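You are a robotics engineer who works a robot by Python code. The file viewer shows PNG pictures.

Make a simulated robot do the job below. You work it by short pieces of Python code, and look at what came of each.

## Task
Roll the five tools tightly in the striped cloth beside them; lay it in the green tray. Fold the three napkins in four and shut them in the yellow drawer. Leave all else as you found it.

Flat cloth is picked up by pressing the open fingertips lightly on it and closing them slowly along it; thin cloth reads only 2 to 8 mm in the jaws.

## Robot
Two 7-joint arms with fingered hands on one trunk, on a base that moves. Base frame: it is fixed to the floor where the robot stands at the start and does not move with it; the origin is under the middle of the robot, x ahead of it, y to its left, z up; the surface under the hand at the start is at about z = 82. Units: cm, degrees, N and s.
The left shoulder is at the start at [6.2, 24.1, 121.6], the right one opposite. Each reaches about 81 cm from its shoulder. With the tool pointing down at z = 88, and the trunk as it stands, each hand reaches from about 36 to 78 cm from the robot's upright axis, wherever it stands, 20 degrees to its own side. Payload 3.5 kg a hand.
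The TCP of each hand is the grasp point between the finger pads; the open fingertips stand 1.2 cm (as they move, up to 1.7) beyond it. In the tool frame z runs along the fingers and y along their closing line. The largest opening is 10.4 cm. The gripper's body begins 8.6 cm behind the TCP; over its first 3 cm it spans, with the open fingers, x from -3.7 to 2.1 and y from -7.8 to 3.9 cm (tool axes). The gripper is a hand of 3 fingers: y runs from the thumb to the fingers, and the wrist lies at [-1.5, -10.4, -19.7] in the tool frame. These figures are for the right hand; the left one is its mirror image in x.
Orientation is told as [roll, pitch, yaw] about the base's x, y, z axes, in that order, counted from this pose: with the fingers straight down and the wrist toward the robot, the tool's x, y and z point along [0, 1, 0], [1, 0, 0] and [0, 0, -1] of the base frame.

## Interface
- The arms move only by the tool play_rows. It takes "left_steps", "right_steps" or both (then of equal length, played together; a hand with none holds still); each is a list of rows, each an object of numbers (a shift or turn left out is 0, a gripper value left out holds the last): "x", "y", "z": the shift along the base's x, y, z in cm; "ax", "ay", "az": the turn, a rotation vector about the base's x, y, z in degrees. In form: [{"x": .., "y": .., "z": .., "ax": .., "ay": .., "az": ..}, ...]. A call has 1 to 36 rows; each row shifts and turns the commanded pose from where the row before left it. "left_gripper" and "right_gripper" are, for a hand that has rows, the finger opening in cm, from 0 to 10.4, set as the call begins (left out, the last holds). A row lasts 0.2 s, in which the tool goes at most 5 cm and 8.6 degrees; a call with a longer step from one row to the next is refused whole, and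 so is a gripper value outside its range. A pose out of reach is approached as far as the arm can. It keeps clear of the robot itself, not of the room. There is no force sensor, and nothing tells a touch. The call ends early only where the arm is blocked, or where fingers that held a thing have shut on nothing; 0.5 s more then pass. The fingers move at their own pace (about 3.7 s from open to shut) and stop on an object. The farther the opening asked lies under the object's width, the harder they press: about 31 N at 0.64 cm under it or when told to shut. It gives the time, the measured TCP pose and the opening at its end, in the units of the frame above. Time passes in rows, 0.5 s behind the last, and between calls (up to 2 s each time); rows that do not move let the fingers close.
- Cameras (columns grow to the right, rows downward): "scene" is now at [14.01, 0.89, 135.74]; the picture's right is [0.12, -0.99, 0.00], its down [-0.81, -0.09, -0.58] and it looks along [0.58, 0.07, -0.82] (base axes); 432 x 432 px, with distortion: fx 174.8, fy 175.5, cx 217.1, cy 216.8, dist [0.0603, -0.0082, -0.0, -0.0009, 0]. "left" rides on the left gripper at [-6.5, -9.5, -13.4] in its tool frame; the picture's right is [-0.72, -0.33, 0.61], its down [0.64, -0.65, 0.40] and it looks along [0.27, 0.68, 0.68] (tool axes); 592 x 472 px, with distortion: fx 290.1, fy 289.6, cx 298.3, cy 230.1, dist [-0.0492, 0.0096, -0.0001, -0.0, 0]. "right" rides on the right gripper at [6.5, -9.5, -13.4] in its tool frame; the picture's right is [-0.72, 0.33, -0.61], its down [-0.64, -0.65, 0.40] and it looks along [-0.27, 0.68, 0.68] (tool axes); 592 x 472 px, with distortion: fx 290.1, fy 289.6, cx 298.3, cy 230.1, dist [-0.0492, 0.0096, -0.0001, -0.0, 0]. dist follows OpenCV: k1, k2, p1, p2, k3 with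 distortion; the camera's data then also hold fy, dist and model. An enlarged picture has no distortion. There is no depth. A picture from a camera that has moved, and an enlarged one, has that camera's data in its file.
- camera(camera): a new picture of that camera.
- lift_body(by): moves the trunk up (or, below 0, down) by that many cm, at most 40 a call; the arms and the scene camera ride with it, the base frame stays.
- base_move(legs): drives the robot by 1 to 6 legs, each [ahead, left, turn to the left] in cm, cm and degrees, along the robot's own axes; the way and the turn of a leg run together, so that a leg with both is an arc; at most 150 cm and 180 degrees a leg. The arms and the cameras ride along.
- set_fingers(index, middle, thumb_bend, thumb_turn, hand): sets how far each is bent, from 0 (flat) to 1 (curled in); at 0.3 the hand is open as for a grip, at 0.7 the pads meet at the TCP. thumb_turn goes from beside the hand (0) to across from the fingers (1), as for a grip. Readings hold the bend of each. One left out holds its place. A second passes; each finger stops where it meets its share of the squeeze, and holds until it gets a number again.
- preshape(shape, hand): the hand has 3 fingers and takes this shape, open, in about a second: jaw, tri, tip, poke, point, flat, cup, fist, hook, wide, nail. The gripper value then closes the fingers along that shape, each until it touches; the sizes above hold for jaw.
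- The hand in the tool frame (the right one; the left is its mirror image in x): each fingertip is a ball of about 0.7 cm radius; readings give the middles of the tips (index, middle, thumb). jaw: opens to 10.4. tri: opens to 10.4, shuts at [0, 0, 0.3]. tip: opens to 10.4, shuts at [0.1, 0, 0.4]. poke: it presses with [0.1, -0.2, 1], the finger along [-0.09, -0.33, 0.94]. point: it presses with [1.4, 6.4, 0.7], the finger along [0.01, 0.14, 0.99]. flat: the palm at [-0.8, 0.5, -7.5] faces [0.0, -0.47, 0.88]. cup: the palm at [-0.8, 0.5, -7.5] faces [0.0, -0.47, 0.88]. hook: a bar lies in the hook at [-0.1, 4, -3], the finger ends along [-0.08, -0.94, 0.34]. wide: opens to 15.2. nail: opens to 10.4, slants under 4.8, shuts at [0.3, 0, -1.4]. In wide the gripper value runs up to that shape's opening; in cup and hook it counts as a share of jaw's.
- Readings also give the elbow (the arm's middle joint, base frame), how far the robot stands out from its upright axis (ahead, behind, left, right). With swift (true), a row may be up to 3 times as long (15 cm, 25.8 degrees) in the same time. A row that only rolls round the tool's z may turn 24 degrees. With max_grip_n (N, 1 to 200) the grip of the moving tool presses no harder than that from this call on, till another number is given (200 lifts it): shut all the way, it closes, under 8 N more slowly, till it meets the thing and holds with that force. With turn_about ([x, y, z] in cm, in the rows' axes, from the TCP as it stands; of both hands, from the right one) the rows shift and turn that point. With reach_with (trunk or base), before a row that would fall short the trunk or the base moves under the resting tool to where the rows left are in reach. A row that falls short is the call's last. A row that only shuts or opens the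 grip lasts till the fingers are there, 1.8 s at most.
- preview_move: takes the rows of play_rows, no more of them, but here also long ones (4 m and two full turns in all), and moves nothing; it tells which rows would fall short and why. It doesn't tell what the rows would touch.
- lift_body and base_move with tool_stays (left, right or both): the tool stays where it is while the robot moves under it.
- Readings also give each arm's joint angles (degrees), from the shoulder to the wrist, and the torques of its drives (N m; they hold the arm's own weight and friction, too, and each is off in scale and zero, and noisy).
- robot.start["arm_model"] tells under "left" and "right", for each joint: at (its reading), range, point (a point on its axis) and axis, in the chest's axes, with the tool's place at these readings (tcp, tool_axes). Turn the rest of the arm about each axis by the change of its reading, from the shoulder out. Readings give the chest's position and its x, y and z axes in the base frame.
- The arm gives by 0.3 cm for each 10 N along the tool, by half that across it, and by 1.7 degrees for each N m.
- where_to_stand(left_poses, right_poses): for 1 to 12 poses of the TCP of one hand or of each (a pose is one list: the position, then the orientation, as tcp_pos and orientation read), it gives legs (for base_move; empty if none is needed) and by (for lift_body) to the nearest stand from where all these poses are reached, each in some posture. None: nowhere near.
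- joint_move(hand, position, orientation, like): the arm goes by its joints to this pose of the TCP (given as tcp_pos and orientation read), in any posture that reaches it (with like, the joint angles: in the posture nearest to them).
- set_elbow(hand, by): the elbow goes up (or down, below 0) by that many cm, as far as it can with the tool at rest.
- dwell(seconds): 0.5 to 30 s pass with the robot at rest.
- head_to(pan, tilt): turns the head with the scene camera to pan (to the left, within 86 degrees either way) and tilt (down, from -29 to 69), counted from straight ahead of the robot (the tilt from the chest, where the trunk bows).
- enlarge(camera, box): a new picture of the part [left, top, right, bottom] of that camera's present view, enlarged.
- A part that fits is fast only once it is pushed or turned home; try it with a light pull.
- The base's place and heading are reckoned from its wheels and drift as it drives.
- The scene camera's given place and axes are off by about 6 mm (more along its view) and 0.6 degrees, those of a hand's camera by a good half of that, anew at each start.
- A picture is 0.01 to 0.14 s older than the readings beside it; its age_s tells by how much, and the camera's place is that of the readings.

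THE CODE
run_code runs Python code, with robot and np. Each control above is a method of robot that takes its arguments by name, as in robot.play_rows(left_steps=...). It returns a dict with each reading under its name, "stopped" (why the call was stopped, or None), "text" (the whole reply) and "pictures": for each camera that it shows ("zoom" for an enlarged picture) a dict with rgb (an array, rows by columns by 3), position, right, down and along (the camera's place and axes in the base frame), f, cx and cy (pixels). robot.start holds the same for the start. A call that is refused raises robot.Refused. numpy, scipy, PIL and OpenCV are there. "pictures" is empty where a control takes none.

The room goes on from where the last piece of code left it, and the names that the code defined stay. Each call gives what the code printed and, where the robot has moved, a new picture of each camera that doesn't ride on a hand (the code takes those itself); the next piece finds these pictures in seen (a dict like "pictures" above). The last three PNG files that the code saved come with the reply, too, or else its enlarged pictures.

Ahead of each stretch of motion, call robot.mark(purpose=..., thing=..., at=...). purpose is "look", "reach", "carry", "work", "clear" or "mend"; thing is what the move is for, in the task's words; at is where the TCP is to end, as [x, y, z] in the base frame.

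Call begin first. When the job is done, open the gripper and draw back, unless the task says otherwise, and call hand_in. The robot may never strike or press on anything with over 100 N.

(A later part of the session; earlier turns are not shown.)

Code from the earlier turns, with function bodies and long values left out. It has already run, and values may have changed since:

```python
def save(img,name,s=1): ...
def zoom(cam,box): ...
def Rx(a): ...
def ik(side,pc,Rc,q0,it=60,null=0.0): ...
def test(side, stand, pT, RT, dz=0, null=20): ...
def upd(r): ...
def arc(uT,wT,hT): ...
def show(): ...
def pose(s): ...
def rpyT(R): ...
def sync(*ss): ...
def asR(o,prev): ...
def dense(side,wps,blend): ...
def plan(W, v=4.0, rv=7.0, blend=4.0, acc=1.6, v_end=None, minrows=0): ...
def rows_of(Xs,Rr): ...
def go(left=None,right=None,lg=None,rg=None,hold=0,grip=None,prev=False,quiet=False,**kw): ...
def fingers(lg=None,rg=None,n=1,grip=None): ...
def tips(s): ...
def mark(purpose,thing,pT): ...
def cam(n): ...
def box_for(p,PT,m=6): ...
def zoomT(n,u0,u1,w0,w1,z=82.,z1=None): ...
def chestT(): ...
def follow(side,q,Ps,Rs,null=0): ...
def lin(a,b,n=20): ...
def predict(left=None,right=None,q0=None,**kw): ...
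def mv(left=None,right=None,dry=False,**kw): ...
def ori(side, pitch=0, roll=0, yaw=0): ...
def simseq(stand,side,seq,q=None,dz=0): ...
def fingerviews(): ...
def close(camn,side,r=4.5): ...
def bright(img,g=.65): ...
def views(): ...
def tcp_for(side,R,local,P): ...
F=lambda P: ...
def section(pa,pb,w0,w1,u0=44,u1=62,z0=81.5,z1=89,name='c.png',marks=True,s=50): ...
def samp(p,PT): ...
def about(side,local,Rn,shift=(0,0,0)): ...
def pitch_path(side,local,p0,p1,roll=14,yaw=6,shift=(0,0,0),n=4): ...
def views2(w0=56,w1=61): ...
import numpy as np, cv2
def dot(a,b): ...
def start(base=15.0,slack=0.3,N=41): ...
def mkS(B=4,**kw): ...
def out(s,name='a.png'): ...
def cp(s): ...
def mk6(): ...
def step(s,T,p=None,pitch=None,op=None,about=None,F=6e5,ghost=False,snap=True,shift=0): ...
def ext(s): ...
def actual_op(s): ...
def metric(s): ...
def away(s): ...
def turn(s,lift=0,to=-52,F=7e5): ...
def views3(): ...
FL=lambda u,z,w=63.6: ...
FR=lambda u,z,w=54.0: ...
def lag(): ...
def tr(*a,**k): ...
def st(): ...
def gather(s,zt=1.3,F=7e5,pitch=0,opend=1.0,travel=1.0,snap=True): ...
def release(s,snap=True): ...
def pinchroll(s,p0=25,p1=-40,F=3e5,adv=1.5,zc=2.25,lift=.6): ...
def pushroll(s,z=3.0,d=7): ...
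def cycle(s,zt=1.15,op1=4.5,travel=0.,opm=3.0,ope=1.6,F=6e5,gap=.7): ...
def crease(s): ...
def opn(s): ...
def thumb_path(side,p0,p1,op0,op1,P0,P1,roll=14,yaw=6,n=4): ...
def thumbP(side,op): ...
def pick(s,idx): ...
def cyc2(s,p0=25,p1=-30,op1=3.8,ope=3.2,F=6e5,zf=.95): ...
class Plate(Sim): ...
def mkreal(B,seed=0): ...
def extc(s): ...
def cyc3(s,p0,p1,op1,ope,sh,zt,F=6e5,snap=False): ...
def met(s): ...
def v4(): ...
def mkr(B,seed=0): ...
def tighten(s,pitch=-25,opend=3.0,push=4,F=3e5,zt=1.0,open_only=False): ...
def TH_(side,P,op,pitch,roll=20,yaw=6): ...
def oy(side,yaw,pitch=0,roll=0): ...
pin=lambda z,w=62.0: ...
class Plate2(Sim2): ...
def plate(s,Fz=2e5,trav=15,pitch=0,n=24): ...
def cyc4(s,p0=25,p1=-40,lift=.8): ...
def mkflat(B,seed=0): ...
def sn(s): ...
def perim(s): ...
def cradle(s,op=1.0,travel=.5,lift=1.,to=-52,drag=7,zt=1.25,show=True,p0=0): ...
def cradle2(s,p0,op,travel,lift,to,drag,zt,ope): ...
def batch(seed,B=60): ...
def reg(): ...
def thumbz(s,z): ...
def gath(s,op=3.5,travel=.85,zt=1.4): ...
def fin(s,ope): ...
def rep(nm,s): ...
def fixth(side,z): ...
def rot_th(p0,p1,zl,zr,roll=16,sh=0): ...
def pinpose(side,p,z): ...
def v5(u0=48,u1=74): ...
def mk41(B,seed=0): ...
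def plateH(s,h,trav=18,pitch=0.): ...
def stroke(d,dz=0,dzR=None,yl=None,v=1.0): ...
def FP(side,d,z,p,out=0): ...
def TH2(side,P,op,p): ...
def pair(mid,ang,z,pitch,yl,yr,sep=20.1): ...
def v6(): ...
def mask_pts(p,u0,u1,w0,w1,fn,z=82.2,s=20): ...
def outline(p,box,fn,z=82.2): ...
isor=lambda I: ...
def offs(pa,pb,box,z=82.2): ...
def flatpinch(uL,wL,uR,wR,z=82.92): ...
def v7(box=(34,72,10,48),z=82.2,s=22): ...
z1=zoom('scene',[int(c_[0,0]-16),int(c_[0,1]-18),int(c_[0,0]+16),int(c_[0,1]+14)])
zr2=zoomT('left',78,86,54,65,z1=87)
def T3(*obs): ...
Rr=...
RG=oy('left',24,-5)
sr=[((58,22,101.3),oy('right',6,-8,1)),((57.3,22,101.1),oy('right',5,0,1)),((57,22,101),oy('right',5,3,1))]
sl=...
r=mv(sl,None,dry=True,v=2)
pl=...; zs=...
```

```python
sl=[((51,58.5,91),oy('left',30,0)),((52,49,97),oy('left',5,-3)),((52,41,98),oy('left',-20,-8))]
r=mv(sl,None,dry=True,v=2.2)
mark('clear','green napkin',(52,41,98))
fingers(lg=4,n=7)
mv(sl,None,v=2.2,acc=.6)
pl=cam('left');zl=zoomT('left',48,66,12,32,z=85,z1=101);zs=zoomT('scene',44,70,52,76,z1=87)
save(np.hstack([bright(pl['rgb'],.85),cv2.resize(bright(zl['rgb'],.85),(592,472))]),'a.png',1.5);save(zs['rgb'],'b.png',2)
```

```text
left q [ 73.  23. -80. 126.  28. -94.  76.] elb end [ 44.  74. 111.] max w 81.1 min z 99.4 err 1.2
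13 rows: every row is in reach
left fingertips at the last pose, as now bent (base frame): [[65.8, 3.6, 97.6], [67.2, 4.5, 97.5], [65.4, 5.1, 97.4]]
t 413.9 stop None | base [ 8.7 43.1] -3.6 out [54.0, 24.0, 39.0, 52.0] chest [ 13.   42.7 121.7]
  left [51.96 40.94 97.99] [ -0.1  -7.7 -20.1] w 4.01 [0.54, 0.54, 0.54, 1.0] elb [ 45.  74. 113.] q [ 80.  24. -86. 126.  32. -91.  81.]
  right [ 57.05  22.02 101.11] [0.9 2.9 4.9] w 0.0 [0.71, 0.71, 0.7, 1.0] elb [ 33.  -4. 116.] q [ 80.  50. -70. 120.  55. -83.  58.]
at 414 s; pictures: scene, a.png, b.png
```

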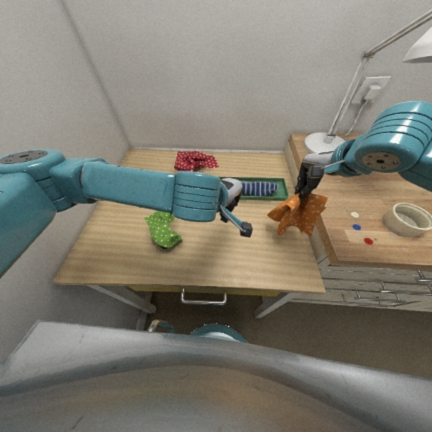

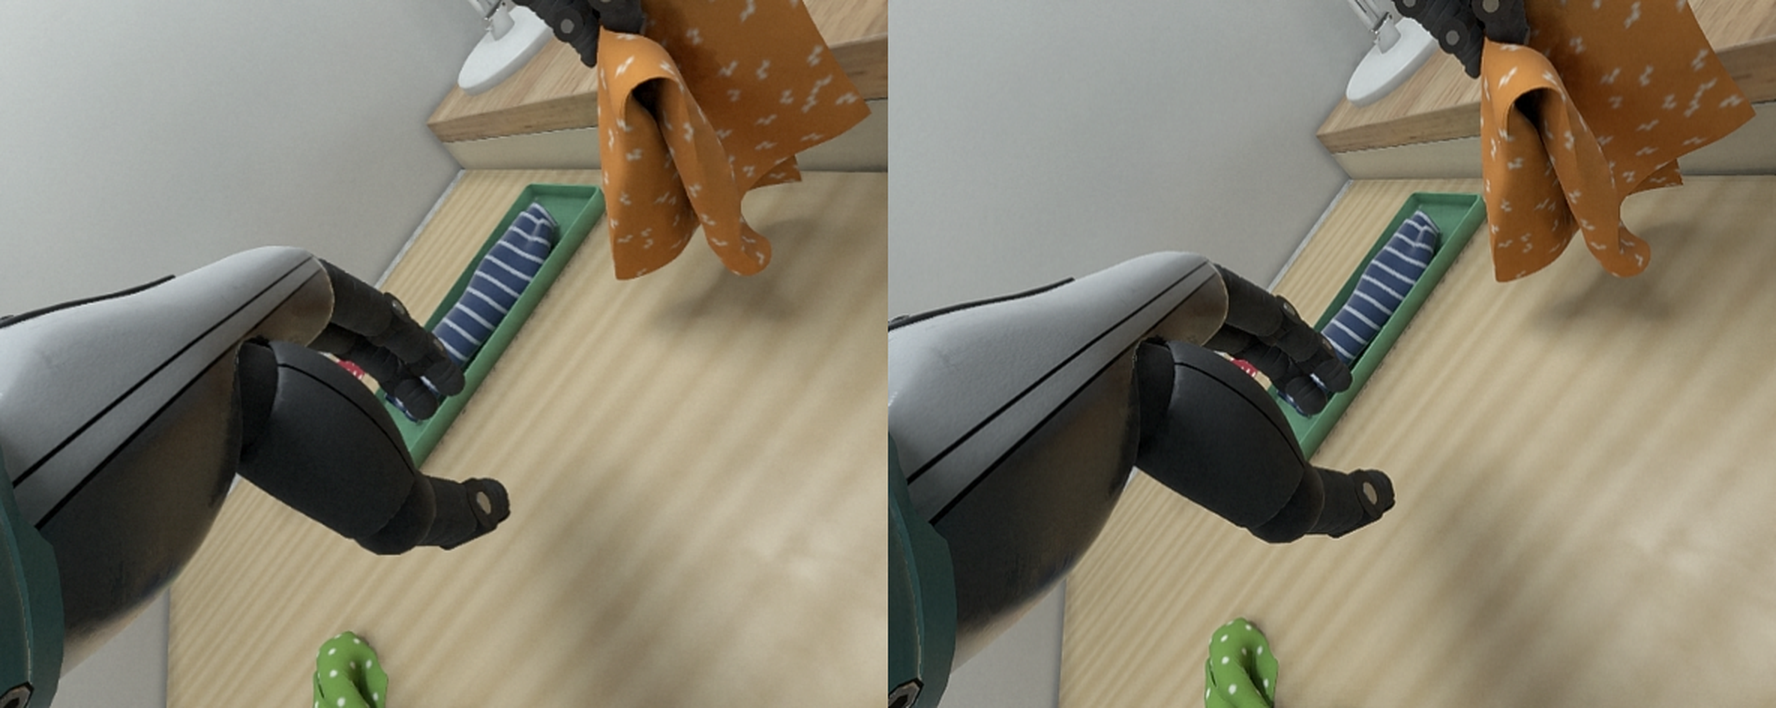

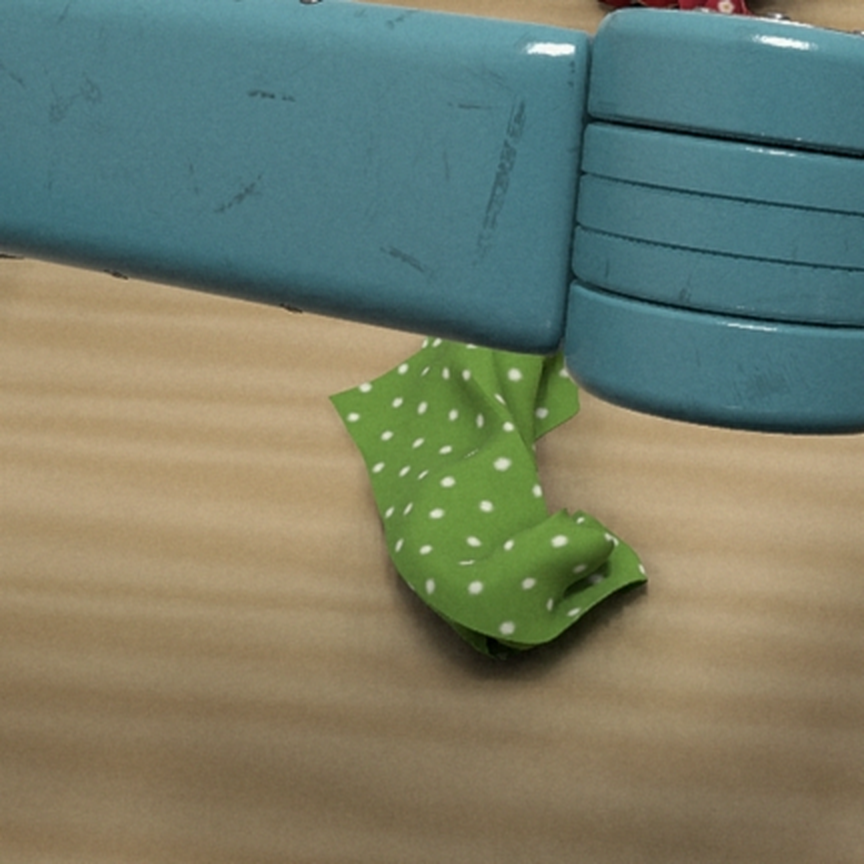

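```python
zs=zoomT('scene',52,62,14,30,z=86,z1=101);zr=zoomT('right',50,62,14,30,z=86,z1=100);zl=zoom('left',[380,0,592,200])
def hs(L,h=760): return np.hstack([cv2.resize(bright(p['rgb'],.75),(int(h*p['rgb'].shape[1]/p['rgb'].shape[0]),h),interpolation=cv2.INTER_CUBIC) for p in L])
save(hs([zs,zr]),'a.png',1);save(hs([zl]),'b.png',1);print([p['rgb'].shape for p in(zs,zr,zl)])
```

```text
[(432, 432, 3), (476, 592, 3), (476, 592, 3)]
at 414 s; pictures: a.png, b.png
```

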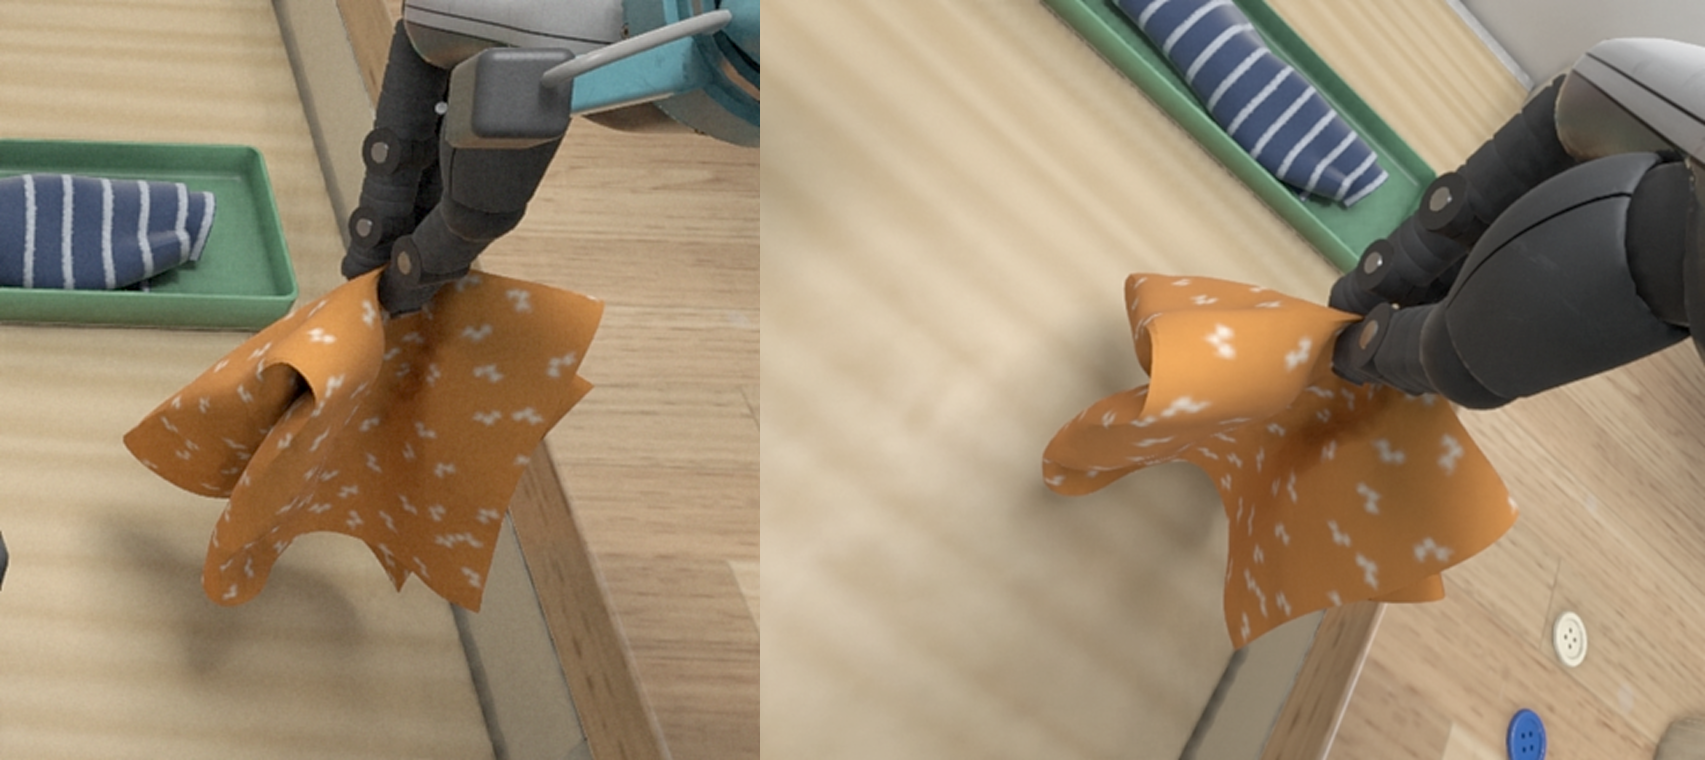

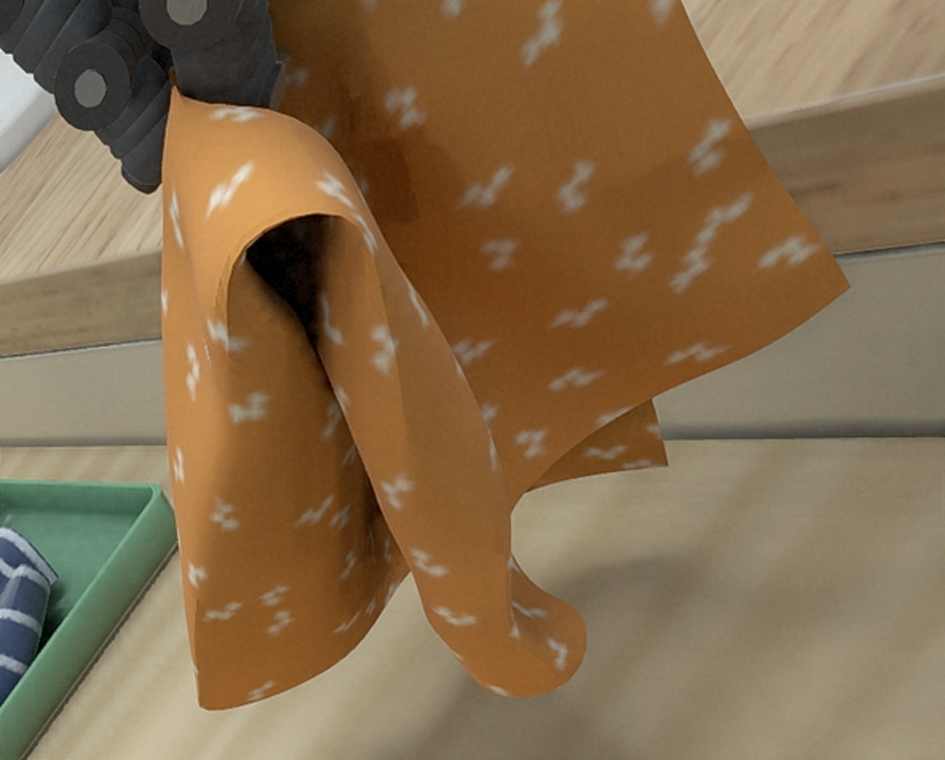

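```python
ks=760/432;kr=760/476
def P3(s=None,r=None,l=None):
    o=[]
    if s:o.append((zs,s[0]/ks,s[1]/ks))
    if r:o.append((zr,(r[0]-760)/kr,r[1]/kr))
    if l:o.append((zl,l[0]/kr,l[1]/kr))
    return T3(*o)
print('K',P3((480,610),(1235,648),(850,287)))
print('f1',P3((472,578),(1243,628),(785,252)))
print('f2',P3((462,540),None,(722,215)))
print('f3',P3((425,570),None,(692,353)))
print('ridge end',P3((604,302),(1516,515)))
print('inner',P3((593,384),(1444,598)))
print('K2',P3((399,591),None,(667,465)))
print('tube far',P3((124,440),(1130,275),(200,707)))
```

```text
K (array([50.2, 16.5, 89.8]), array([0.14, 0.15, 0.23]))
f1 (array([50.6, 17.3, 91.5]), array([0.18, 0.14, 0.17]))
f2 (array([50.4, 19. , 94.1]), array([0.01, 0.01]))
f3 (array([51.4, 18.6, 90.5]), array([0.05, 0.05]))
ridge end (array([ 55.3,  16.1, 101.1]), array([0.18, 0.18]))
inner (array([ 52.7,  16.6, 100.1]), array([0.19, 0.19]))
K2 (array([53.2, 17.4, 85.9]), array([0.04, 0.04]))
tube far (array([58.6, 28.3, 88.3]), array([0.19, 0.2 , 0.15]))
at 414 s; pictures: none, as the robot has not moved
```

```python
RC=oy('left',65,-8)
sl=[((62,46,97),oy('left',10,-8)),((73,53,93),oy('left',45,-8)),((78.5,56,88.5),RC)]
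r=mv(sl+[((80,56.8,84),RC)],None,dry=True,v=2.4)
if 'every row' in r['text']:
    mark('reach','red napkin',(80,56.8,84))
    mv(sl,None,v=2.4,acc=.6,lg=3)
    pl=cam('left');zl=zoomT('left',78,85,53,62,z1=87);zs=zoomT('scene',78,85,52,64,z1=89)
    save(hs([zl,zs]),'a.png',1);print(tips('left').round(1))
```

```text
left q [ 77. -15. -80.   2.  25. -71. 101.] elb end [ 43.  55. 112.] max w 74.4 min z 112.5 err 4.3
17 rows: left hand would fall short: row 14, 15, 16, 17 (row 14: the arm is stretched; short by 1.7 cm and 5.0 degrees; the last pose is in reach with the trunk moved by -20.0 cm; with reach_with the robot looks for a place from which the rows are in reach)
left fingertips at the last pose, as now bent (base frame): [[100.7, 1.8, 84.0], [99.9, 3.3, 84.0], [95.7, -0.4, 83.3]]
at 414 s; pictures: scene
```

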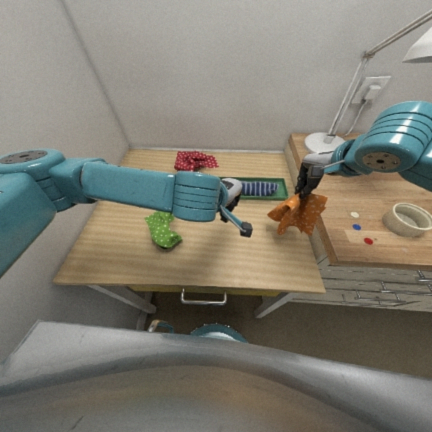

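```python
RC=oy('left',62,-3,35)
print((RC@np.array([1.5,-10.4,-19.7])).round(1),RC.round(2))
sl=[((61,47,97),oy('left',5,-8,10)),((70,54,93),oy('left',40,-5,28)),((76.5,57.3,88),RC)]
r=mv(sl+[((79.9,56.9,84),RC)],None,dry=True,v=2.4)
if 'every row' in r['text']:
    mark('reach','red napkin',(80,56.8,84))
    mv(sl,None,v=2.4,acc=.6,lg=3)
    pl=cam('left');zl=zoomT('left',78,85,53,62,z1=87);zs=zoomT('scene',78,85,52,64,z1=89)
    save(hs([zl,zs]),'a.png',1);print(tips('left').round(1))
```

```text
[-16.3  -4.   14.7] [[-0.71  0.47  0.53]
 [ 0.41  0.88 -0.23]
 [-0.57  0.05 -0.82]]
left q [ 63.  14. -72.  55.   6. -67. 133.] elb end [ 42.  69. 106.] max w 79.3 min z 105.7 err 0.0
17 rows: every row is in reach
left fingertips at the last pose, as now bent (base frame): [[100.8, 1.7, 84.2], [100.2, 3.0, 83.2], [95.7, -0.3, 83.6]]
t 418.5 stop None | base [ 8.7 43.1] -3.6 out [70.0, 24.0, 40.0, 52.0] chest [ 13.   42.6 121.8]
  left [76.52 57.2  88.01] [-35.1  -2.9  62. ] w 3.14 [0.59, 0.59, 0.58, 1.0] elb [ 41.  74. 106.] q [ 63.  22. -71.  75.   7. -79. 133.]
  right [ 57.05  22.   101.09] [0.9 2.9 4.9] w 0.0 [0.71, 0.71, 0.7, 1.0] elb [ 33.  -4. 116.] q [ 79.  50. -70. 120.  55. -82.  58.]
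[[78.2 58.8 88. ]
 [77.  59.5 87.2]
 [75.6 55.  87.6]]
at 418 s; pictures: scene, a.png
```

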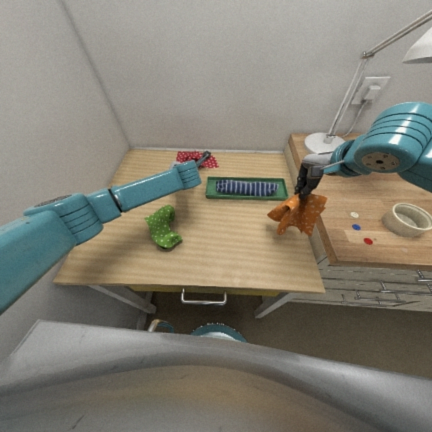

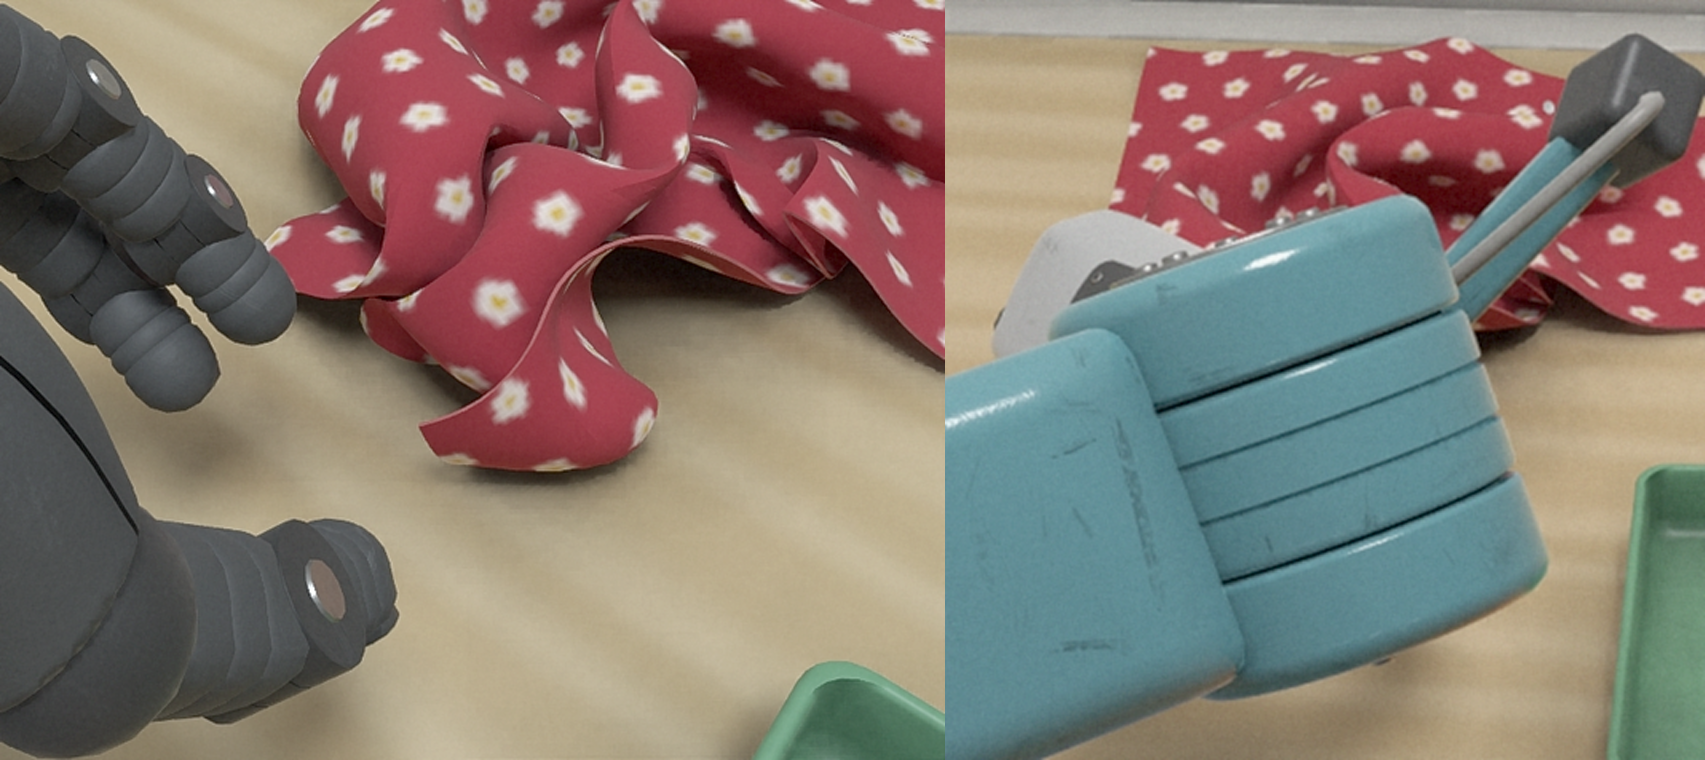

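```python
for k,b in {'C':(419,428),'Cb':(440,460),'flower':(510,400),'fl2':(498,302),'Cside':(655,405)}.items():
    a=Rr[k][0];print(k,T3((zr2,(a[0]-888)/1.5,a[1]/1.5),(zl,b[0]/kr,b[1]/kr)), T3((z1,Rr[k][1][0]/2,Rr[k][1][1]/2),(zl,b[0]/kr,b[1]/kr)))
print(T3((zr2,(1452-888)/1.5,410/1.5),(zl,470/kr,380/kr)),T3((zr2,(1357-888)/1.5,395/1.5),(zl,408/kr,303/kr)))
```

```text
C (array([79.9, 57.1, 83.9]), array([0.02, 0.02])) (array([80.1, 57.3, 83.9]), array([0.16, 0.16]))
Cb (array([80.2, 56.8, 83. ]), array([0.03, 0.03])) (array([80.4, 57. , 82.7]), array([0.07, 0.07]))
flower (array([81. , 56. , 84.6]), array([0., 0.])) (array([81.3, 56.3, 84.2]), array([0.14, 0.14]))
fl2 (array([82.3, 57.1, 85.2]), array([0.02, 0.02])) (array([82.7, 57.5, 84.7]), array([0.13, 0.13]))
Cside (array([83.2, 54.4, 83.1]), array([0.23, 0.23])) (array([84.5, 54.9, 81.8]), array([0.09, 0.09]))
(array([81.8, 57.4, 83.2]), array([0.04, 0.04])) (array([82.1, 59. , 84. ]), array([0.05, 0.05]))
at 418 s; pictures: none, as the robot has not moved
```

```python
mv([((78.6,57.1,85.9),None),((80.15,56.5,84.2),None)],None,v=1.4,acc=.45,lg=2.2,quiet=True)
za=zoomT('left',78,85,53,62,z1=87)
fingers(lg=0,n=6,grip=10);st()
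zl=zoomT('left',78,85,53,62,z1=87);save(hs([za,zl],700),'a.png',1)
```

```text
0.0 0.0 [0.01, 0.1] [[80.78, 84.17], [79.45, 83.25], [79.93, 83.79]] [[57.01, 100.81], [57.18, 100.67], [55.96, 100.81]] None
at 422 s; pictures: scene, a.png
```

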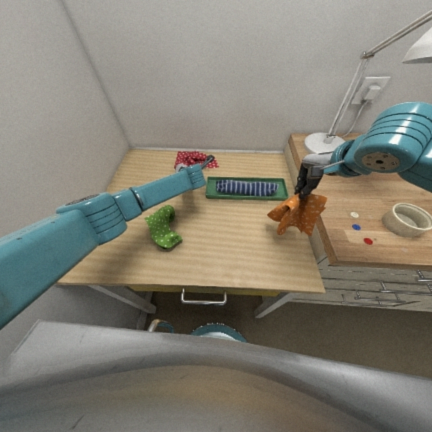

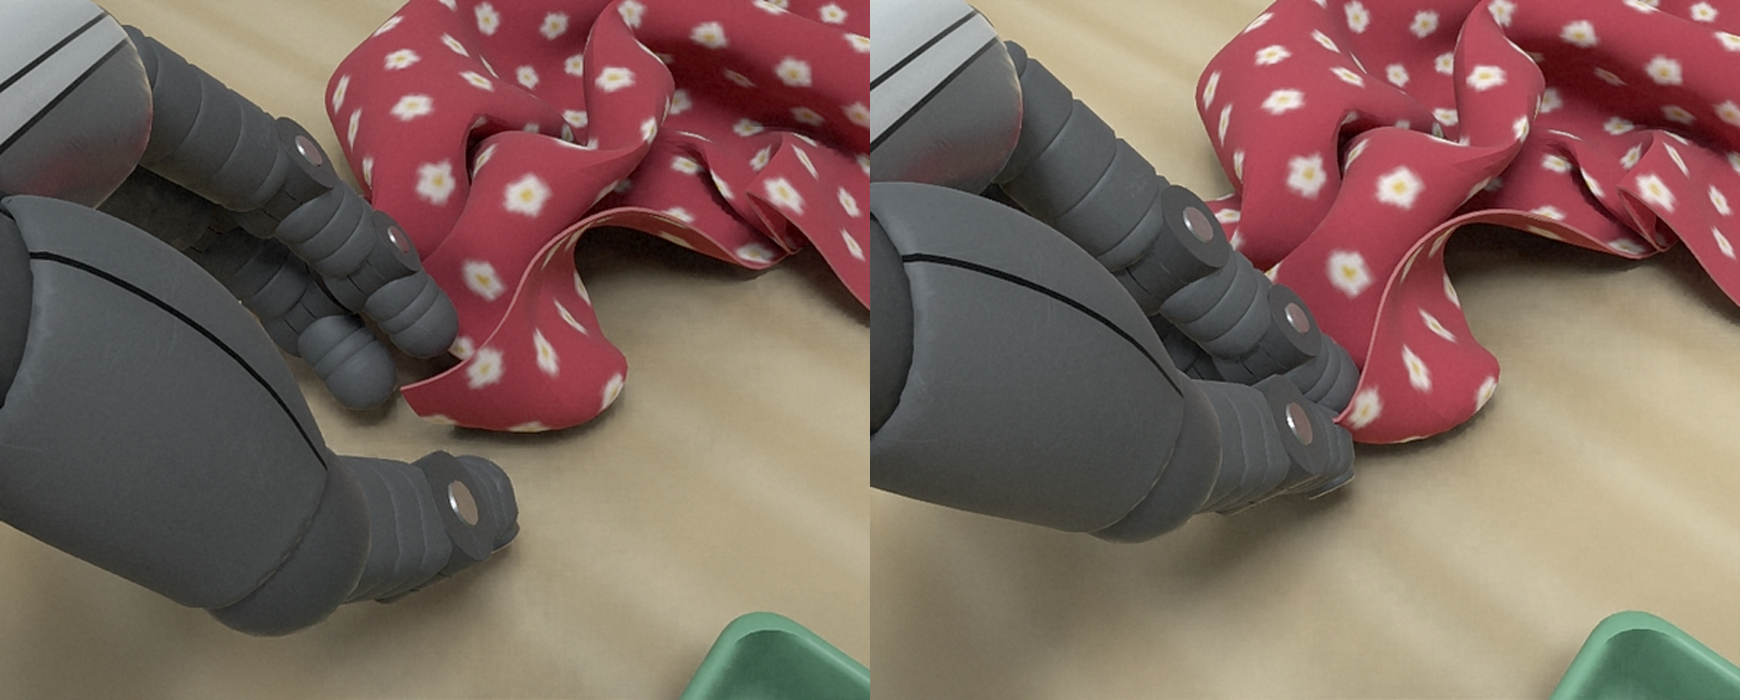

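```python
sl=[((80,57,90),None),((78,57.5,102),oy('left',45,-3,35)),((72,55,114),oy('left',25,-10,35)),((68,52,121),oy('left',15,-15,35))]
r=mv(sl,None,dry=True,v=2.2)
if 'every row' in r['text']:
    mark('carry','red napkin',(68,52,121))
    mv(sl,None,v=2.2,acc=.5)
    pl=cam('left');pr=cam('right');zs=zoomT('scene',62,76,42,62,z1=121)
    save(np.hstack([bright(pl['rgb'],.85),bright(pr['rgb'],.85)]),'a.png',1.3);save(zs['rgb'],'b.png',2)
```

```text
left q [ 88.  41. -56. 112.  46. -79.  88.] elb end [ 42.  83. 120.] max w 83.2 min z 105.8 err 0.0
20 rows: every row is in reach
left fingertips at the last pose, as now bent (base frame): [[85.4, 3.1, 121.1], [85.8, 4.5, 120.0], [84.9, 3.9, 120.4]]
t 427.1 stop None | base [ 8.7 43.1] -3.6 out [61.0, 24.0, 49.0, 52.0] chest [ 13.   42.6 121.8]
  left [ 68.02  51.85 120.98] [-34.9 -15.   15.2] w 0.0 [0.71, 0.72, 0.7, 1.0] elb [ 42.  83. 120.] q [ 89.  41. -57. 112.  46. -79.  89.]
  right [ 57.04  22.   101.09] [0.9 2.9 4.9] w 0.0 [0.71, 0.71, 0.7, 1.0] elb [ 33.  -4. 116.] q [ 80.  50. -70. 120.  55. -83.  58.]
at 427 s; pictures: scene, a.png, b.png
```

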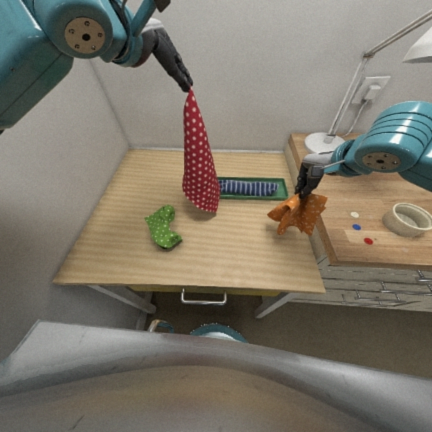

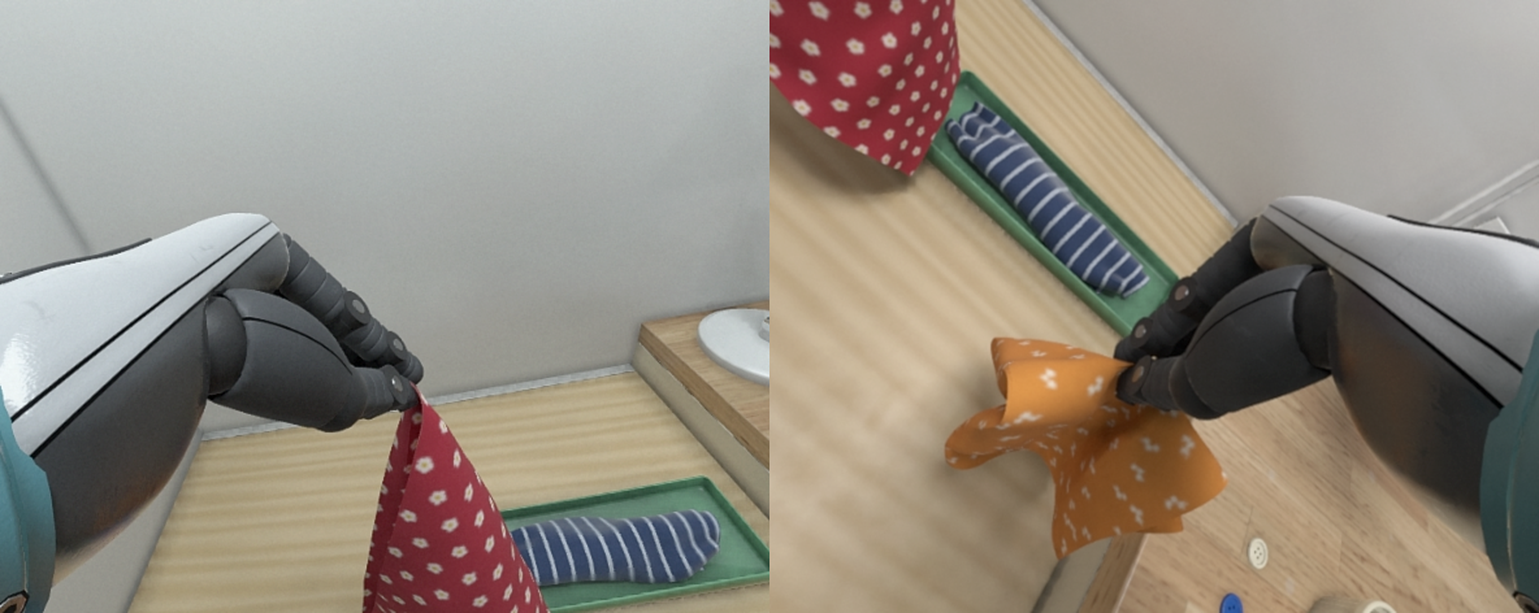

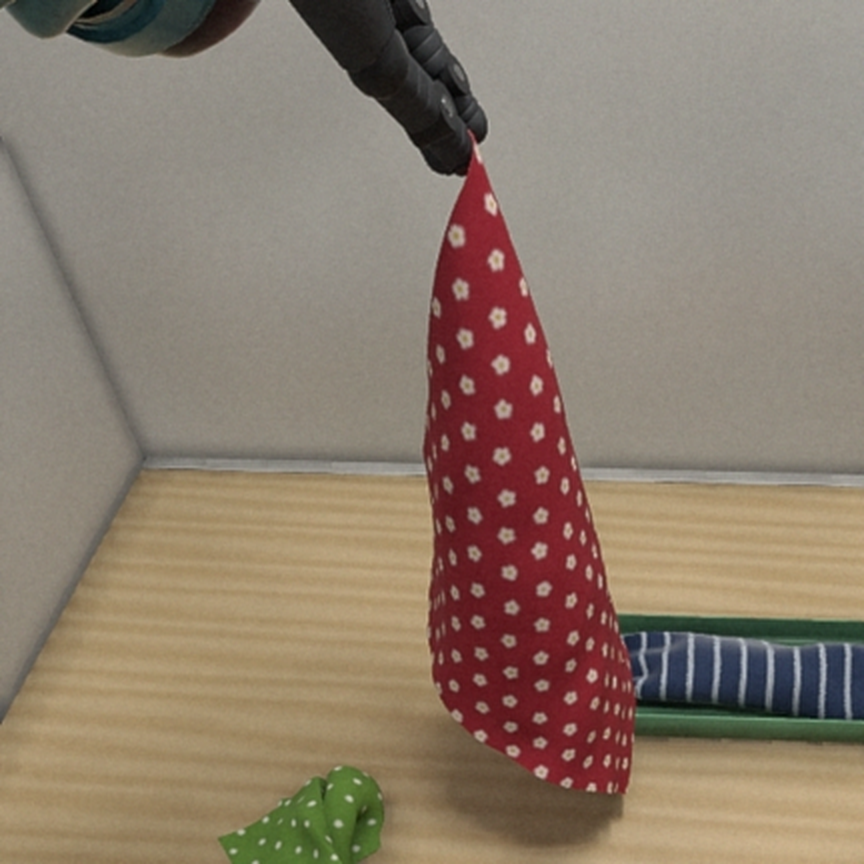

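```python
path=[(58,23,101,45,2),(60,21.5,99.5,88,2),(60,21.8,97.4,90,3),(60,25.5,96.3,90,5),(60,29.5,93.3,90,8),(60,33,89,90,11),(60,35.3,85.8,90,14),(60,36.3,84.6,90,15)]
seq=[((u,w,z),oy('right',y,p,1)) for u,w,z,y,p in path]
r=mv(right=seq,dry=True,v=1.3,rv=7)
if 'every row' in r['text']:
    mark('work','orange napkin',(60,36.3,84.6))
    mv(right=seq,v=1.3,acc=.4,rv=7)
    pl,pr,zs=v7((48,72,14,44))
```

```text
right q [ 74.  13. -81.  64.  85. -68. -46.] elb end [ 41.  13. 110.] max w 12.8 min z 110.4 err 0.0
30 rows: every row is in reach
right fingertips at the last pose, as now bent (base frame): [[69.2, -4.0, 84.4], [70.8, -5.0, 84.2], [69.4, -5.3, 84.6]]
t 436.3 stop None | base [ 8.7 43.1] -3.6 out [62.0, 24.0, 49.0, 35.0] chest [ 13.   42.6 121.8]
  left [ 68.05  51.89 120.97] [-35.  -15.   15.2] w 0.0 [0.71, 0.72, 0.7, 1.0] elb [ 42.  83. 120.] q [ 89.  41. -57. 112.  46. -79.  89.]
  right [59.98 36.34 84.69] [ 0.9 15.  89.8] w 0.0 [0.71, 0.71, 0.7, 1.0] elb [ 41.  13. 110.] q [ 74.  13. -80.  65.  84. -69. -46.]
at 437 s; pictures: scene, c.png, a.png
```

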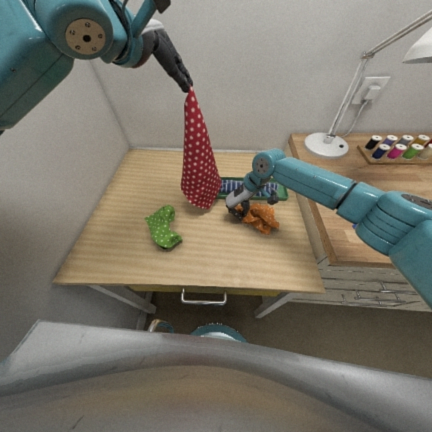

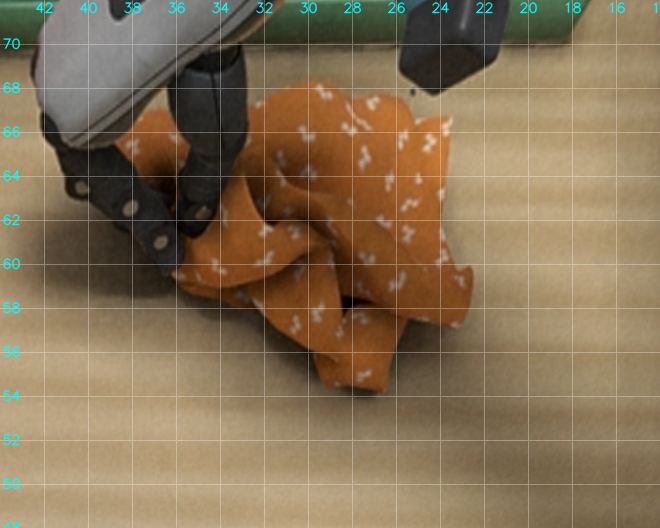

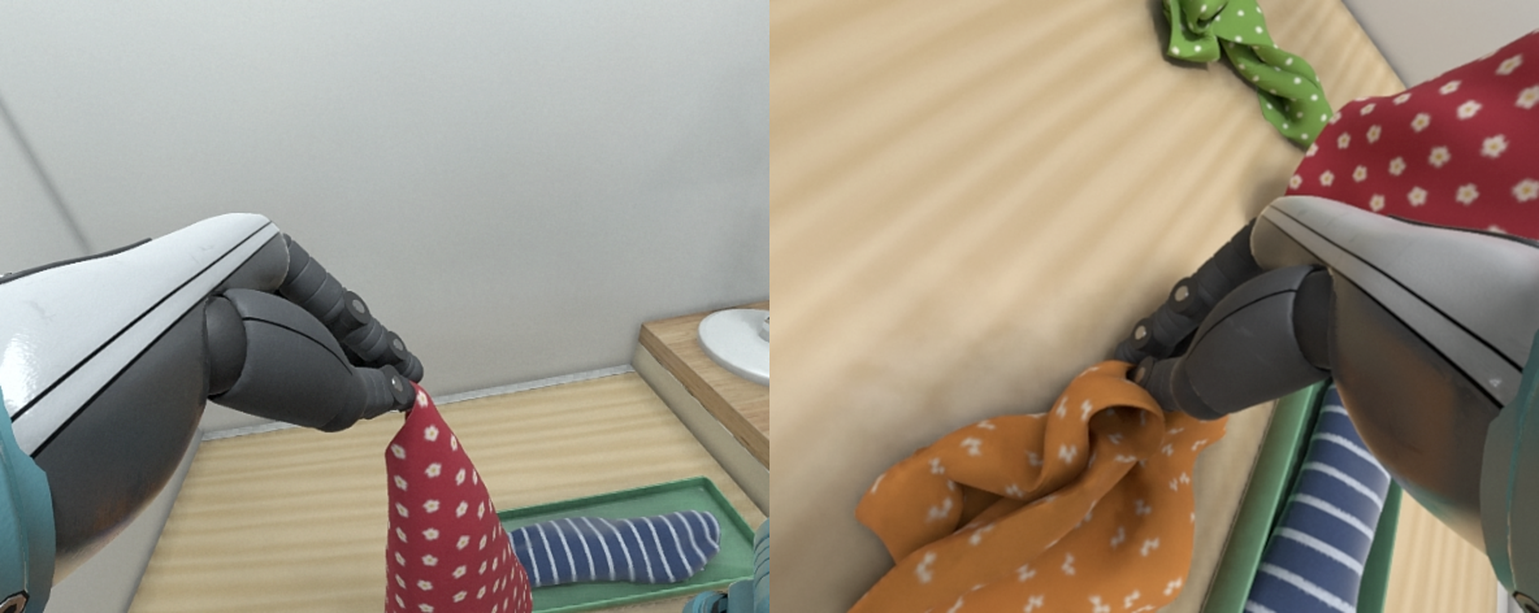

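```python
seq=[((60,36,89),oy('right',85,10,1)),((61,33,94),oy('right',45,0,25)),((64,33,96),oy('right',5,0,55))]
r=mv(right=seq,dry=True,v=2,rv=8)
mark('clear','orange napkin',(64,33,96))
fingers(rg=3.5,n=6)
mv(right=seq,v=2,acc=.6,rv=8)
pl=cam('left');pr=cam('right');zs=zoomT('scene',62,76,40,62,z1=105)
save(np.hstack([bright(pl['rgb'],.85),bright(pr['rgb'],.85)]),'a.png',1.3);save(zs['rgb'],'b.png',2)
```

```text
right q [ 57.  42. -62.  92.  84. -30.  41.] elb end [ 32.  -1. 107.] max w 12.9 min z 107.3 err 0.0
16 rows: every row is in reach
right fingertips at the last pose, as now bent (base frame): [[71.7, -8.7, 96.6], [71.5, -9.6, 95.0], [70.7, -8.7, 95.8]]
t 442.7 stop None | base [ 8.7 43.1] -3.6 out [62.0, 24.0, 49.0, 50.0] chest [ 13.   42.6 121.8]
  left [ 68.04  51.88 120.97] [-35.  -15.   15.2] w 0.0 [0.71, 0.72, 0.7, 1.0] elb [ 42.  83. 120.] q [ 89.  41. -57. 112.  46. -79.  89.]
  right [64.01 33.04 96.1 ] [55.   0.   5.1] w 3.58 [0.57, 0.56, 0.56, 1.0] elb [ 32.  -1. 107.] q [ 58.  42. -63.  92.  85. -30.  42.]
at 443 s; pictures: scene, a.png, b.png
```

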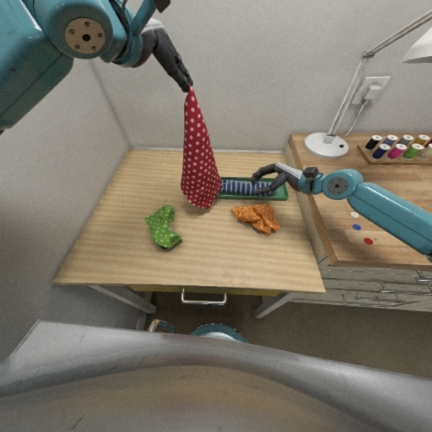

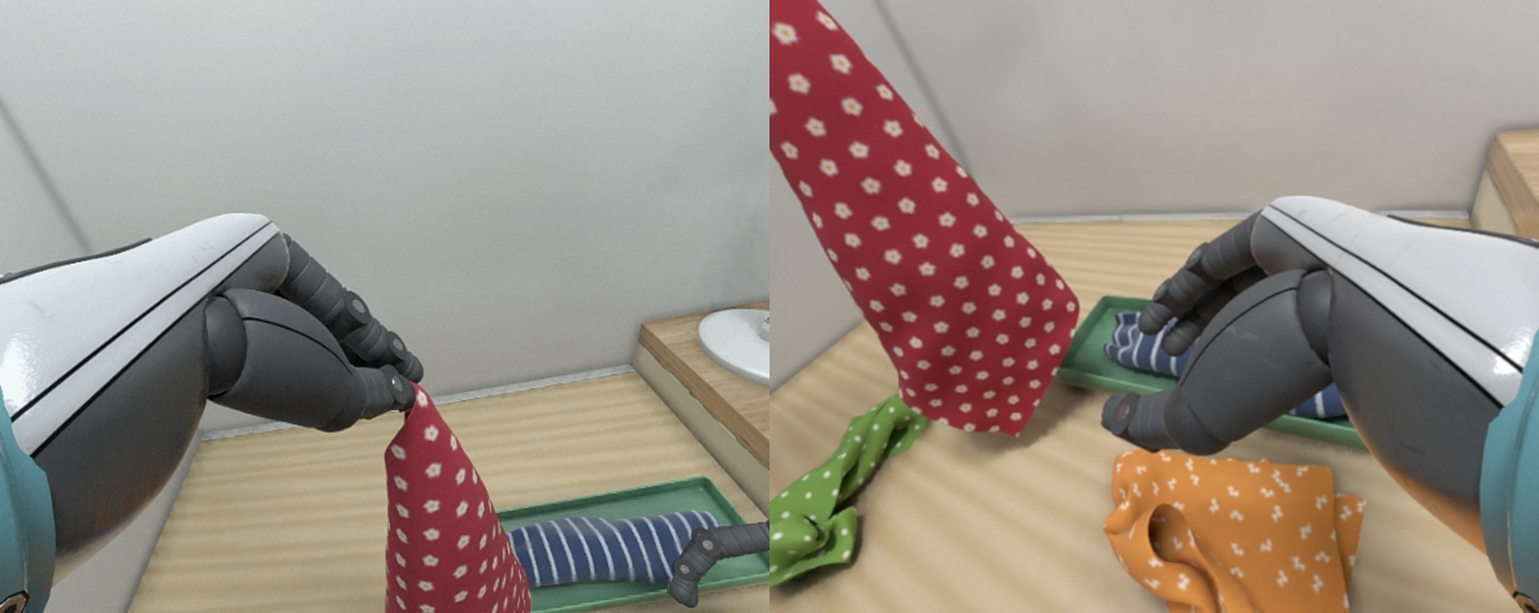

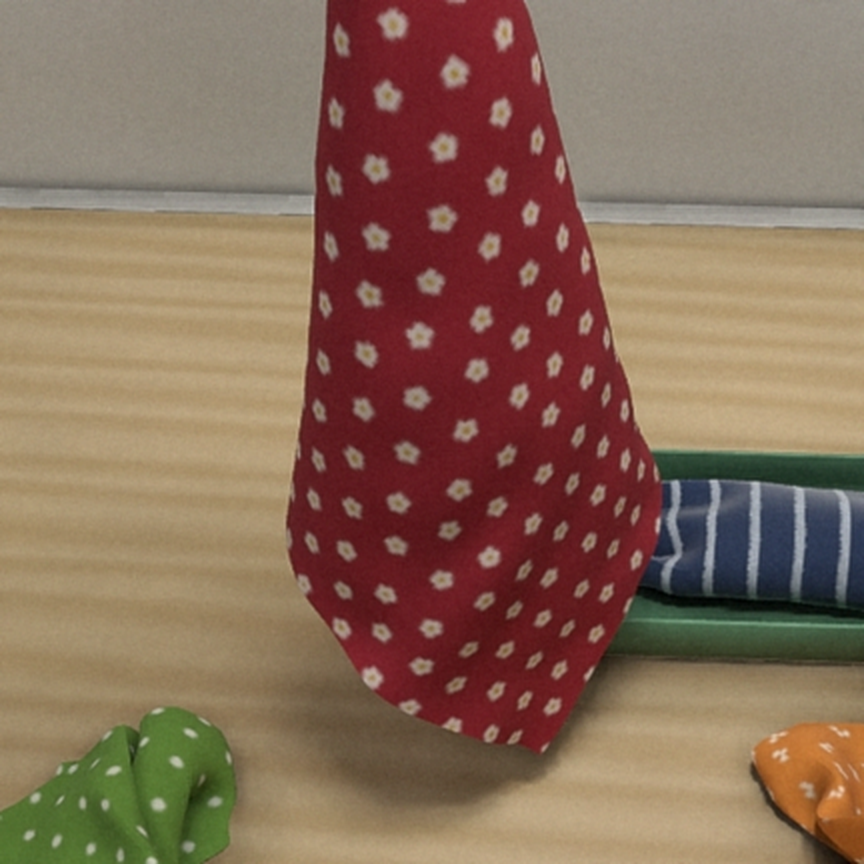

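```python
stand=(-3,35,0)
d=np.array([-3-8.7,35-43.1,0])
simseq(stand,'left',[((58,45,123),oy('left',-20,-10,20)),((58,44,123),oy('left',-50,-5,10)),((58,44,123),oy('left',-75,0,5)),((58,44,123),oy('left',-100,0,0)),((54,46,112),oy('left',0,0,15)),((40,46,110),oy('left',0,0,15)),((54,46,96),oy('left',0,0,15)),((39,46,84),oy('left',0,-10,15))])
simseq(stand,'right',[((56,28,98),oy('right',0,0,60)),((56,38,98),oy('right',0,0,70)),((54,21,112),oy('right',0,0,15)),((40,21,110),oy('right',0,0,15)),((54,21,96),oy('right',0,0,15)),((39,21,84),oy('right',0,-10,15))])
print(arc(*stand))
```

```text
l [ 58  45 123] [ 98.  31. -56.  80.  79. -73.  32.] err 0.0 elbT [ 30.  72. 124.] elb robot [ 33.  37. 124.] wrist robot [ 51.  22. 139.]
   l [ 58  44 123] [104.  18. -55.  53.  92. -85. -11.] err 0.0 elbT [ 32.  66. 127.] elb robot [ 35.  31. 127.] wrist robot [ 57.  21. 141.]
   l [ 58  44 123] [116.  -2. -56.   5.  95. -98. -56.] err 0.8 elbT [ 31.  56. 133.] elb robot [ 34.  21. 133.] wrist robot [ 60.  20. 142.]
   l [ 58  44 123] [ 112.    4.  -53.   20.   96. -106.  -71.] err 3.0 elbT [ 32.  59. 131.] elb robot [ 35.  24. 131.] wrist robot [ 60.  20. 142.]
   l [ 54  46 112] [ 170.  -23.  -55.    2.   99. -115. -172.] err 79.7 elbT [  9.  45. 148.] elb robot [ 12.  10. 148.] wrist robot [ 21.   1. 173.]
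   l [ 40  46 110] [ 170.  -23.  -66.    2.   89. -115. -172.] err 80.9 elbT [ 10.  45. 147.] elb robot [ 13.  10. 147.] wrist robot [ 21.   1. 173.]
   l [54 46 96] [ 170.  -23.  -61.    2.   95. -115. -172.] err 92.9 elbT [ 10.  45. 148.] elb robot [ 13.  10. 148.] wrist robot [ 21.   1. 173.]
   l [39 46 84] [ 170.  -23.  -55.    2.  101.  -84. -172.] err 101.2 elbT [  9.  45. 148.] elb robot [ 12.  10. 148.] wrist robot [ 21.   1. 173.]
   r [56 28 98] [ 58.  40. -61.  91.  76. -26.  55.] err 0.0 elbT [ 23.  -7. 107.] elb robot [ 26. -42. 107.] wrist robot [ 49. -25. 107.]
   r [56 38 98] [ 54.  26. -60.  85.  64. -20.  65.] err 0.0 elbT [ 25.   0. 103.] elb robot [ 28. -35. 103.] wrist robot [ 49. -16. 103.]
   r [ 54  21 112] [ 89.  39. -63. 101.  64. -82.  61.] err 0.0 elbT [ 28.  -6. 120.] elb robot [ 31. -41. 120.] wrist robot [ 47. -21. 131.]
   r [ 40  21 110] [ 85.  52. -60. 135.  65. -90.  82.] err 0.0 elbT [ 24. -11. 119.] elb robot [ 27. -46. 119.] wrist robot [ 33. -21. 129.]
   r [54 21 96] [ 73.  42. -70. 102.  48. -65.  65.] err 0.0 elbT [ 26.  -7. 112.] elb robot [ 29. -42. 112.] wrist robot [ 47. -21. 115.]
   r [39 21 84] [ 43.  53. -79. 128.  -1. -62.  92.] err 0.0 elbT [ 16. -11. 106.] elb robot [ 19. -46. 106.] wrist robot [ 28. -21. 101.]
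[-11.46, -8.46, 3.6]
at 443 s; pictures: none, as the robot has not moved
```

```python
sl=[((65,49,123),oy('left',-25,-10,22)),((60,46,123.5),oy('left',-75,0,8))]
sr=[((62,29,97),oy('right',0,0,58)),((59,26,98),oy('right',0,0,62))]
r=mv(sl,sr,dry=True,v=1.5,rv=6)
if 'every row' in r['text']:
    mark('work','red napkin',(60,46,123.5))
    mv(sl,sr,v=1.5,acc=.4,rv=6,hold=4)
    pl=cam('left');pr=cam('right');zs=zoomT('scene',54,68,36,56,z=86,z1=108)
    save(np.hstack([bright(pl['rgb'],.85),bright(pr['rgb'],.85)]),'a.png',1.3);save(bright(zs['rgb'],.8),'b.png',2)
```

```text
left q [103.  21. -55.  71. 102. -94. -12.] elb end [ 46.  73. 126.] max w 83.4 min z 119.8 err 0.0
right q [ 47.  59. -56. 106.  97. -22.  37.] elb end [ 25.  -7. 109.] max w -0.8 min z 107.4 err 0.0
16 rows: every row is in reach
left fingertips at the last pose, as now bent (base frame): [[74.9, 3.7, 123.3], [76.4, 3.1, 122.9], [75.8, 4.0, 123.2]]
right fingertips at the last pose, as now bent (base frame): [[65.7, -13.2, 98.5], [65.3, -13.8, 96.9], [61.4, -10.6, 98.1]]
t 447.4 stop None | base [ 8.7 43.1] -3.6 out [57.0, 24.0, 40.0, 56.0] chest [ 13.   42.6 121.9]
  left [ 60.01  45.89 123.45] [ -8.1  -0.2 -75. ] w 0.0 [0.71, 0.71, 0.7, 1.0] elb [ 46.  73. 126.] q [103.  21. -55.  71. 102. -94. -12.]
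  right [59.02 26.05 98.1 ] [62.1  0.1  0.1] w 3.58 [0.57, 0.56, 0.56, 1.0] elb [ 25.  -7. 109.] q [ 47.  58. -56. 105.  97. -22.  36.]
at 447 s; pictures: scene, a.png, b.png
```

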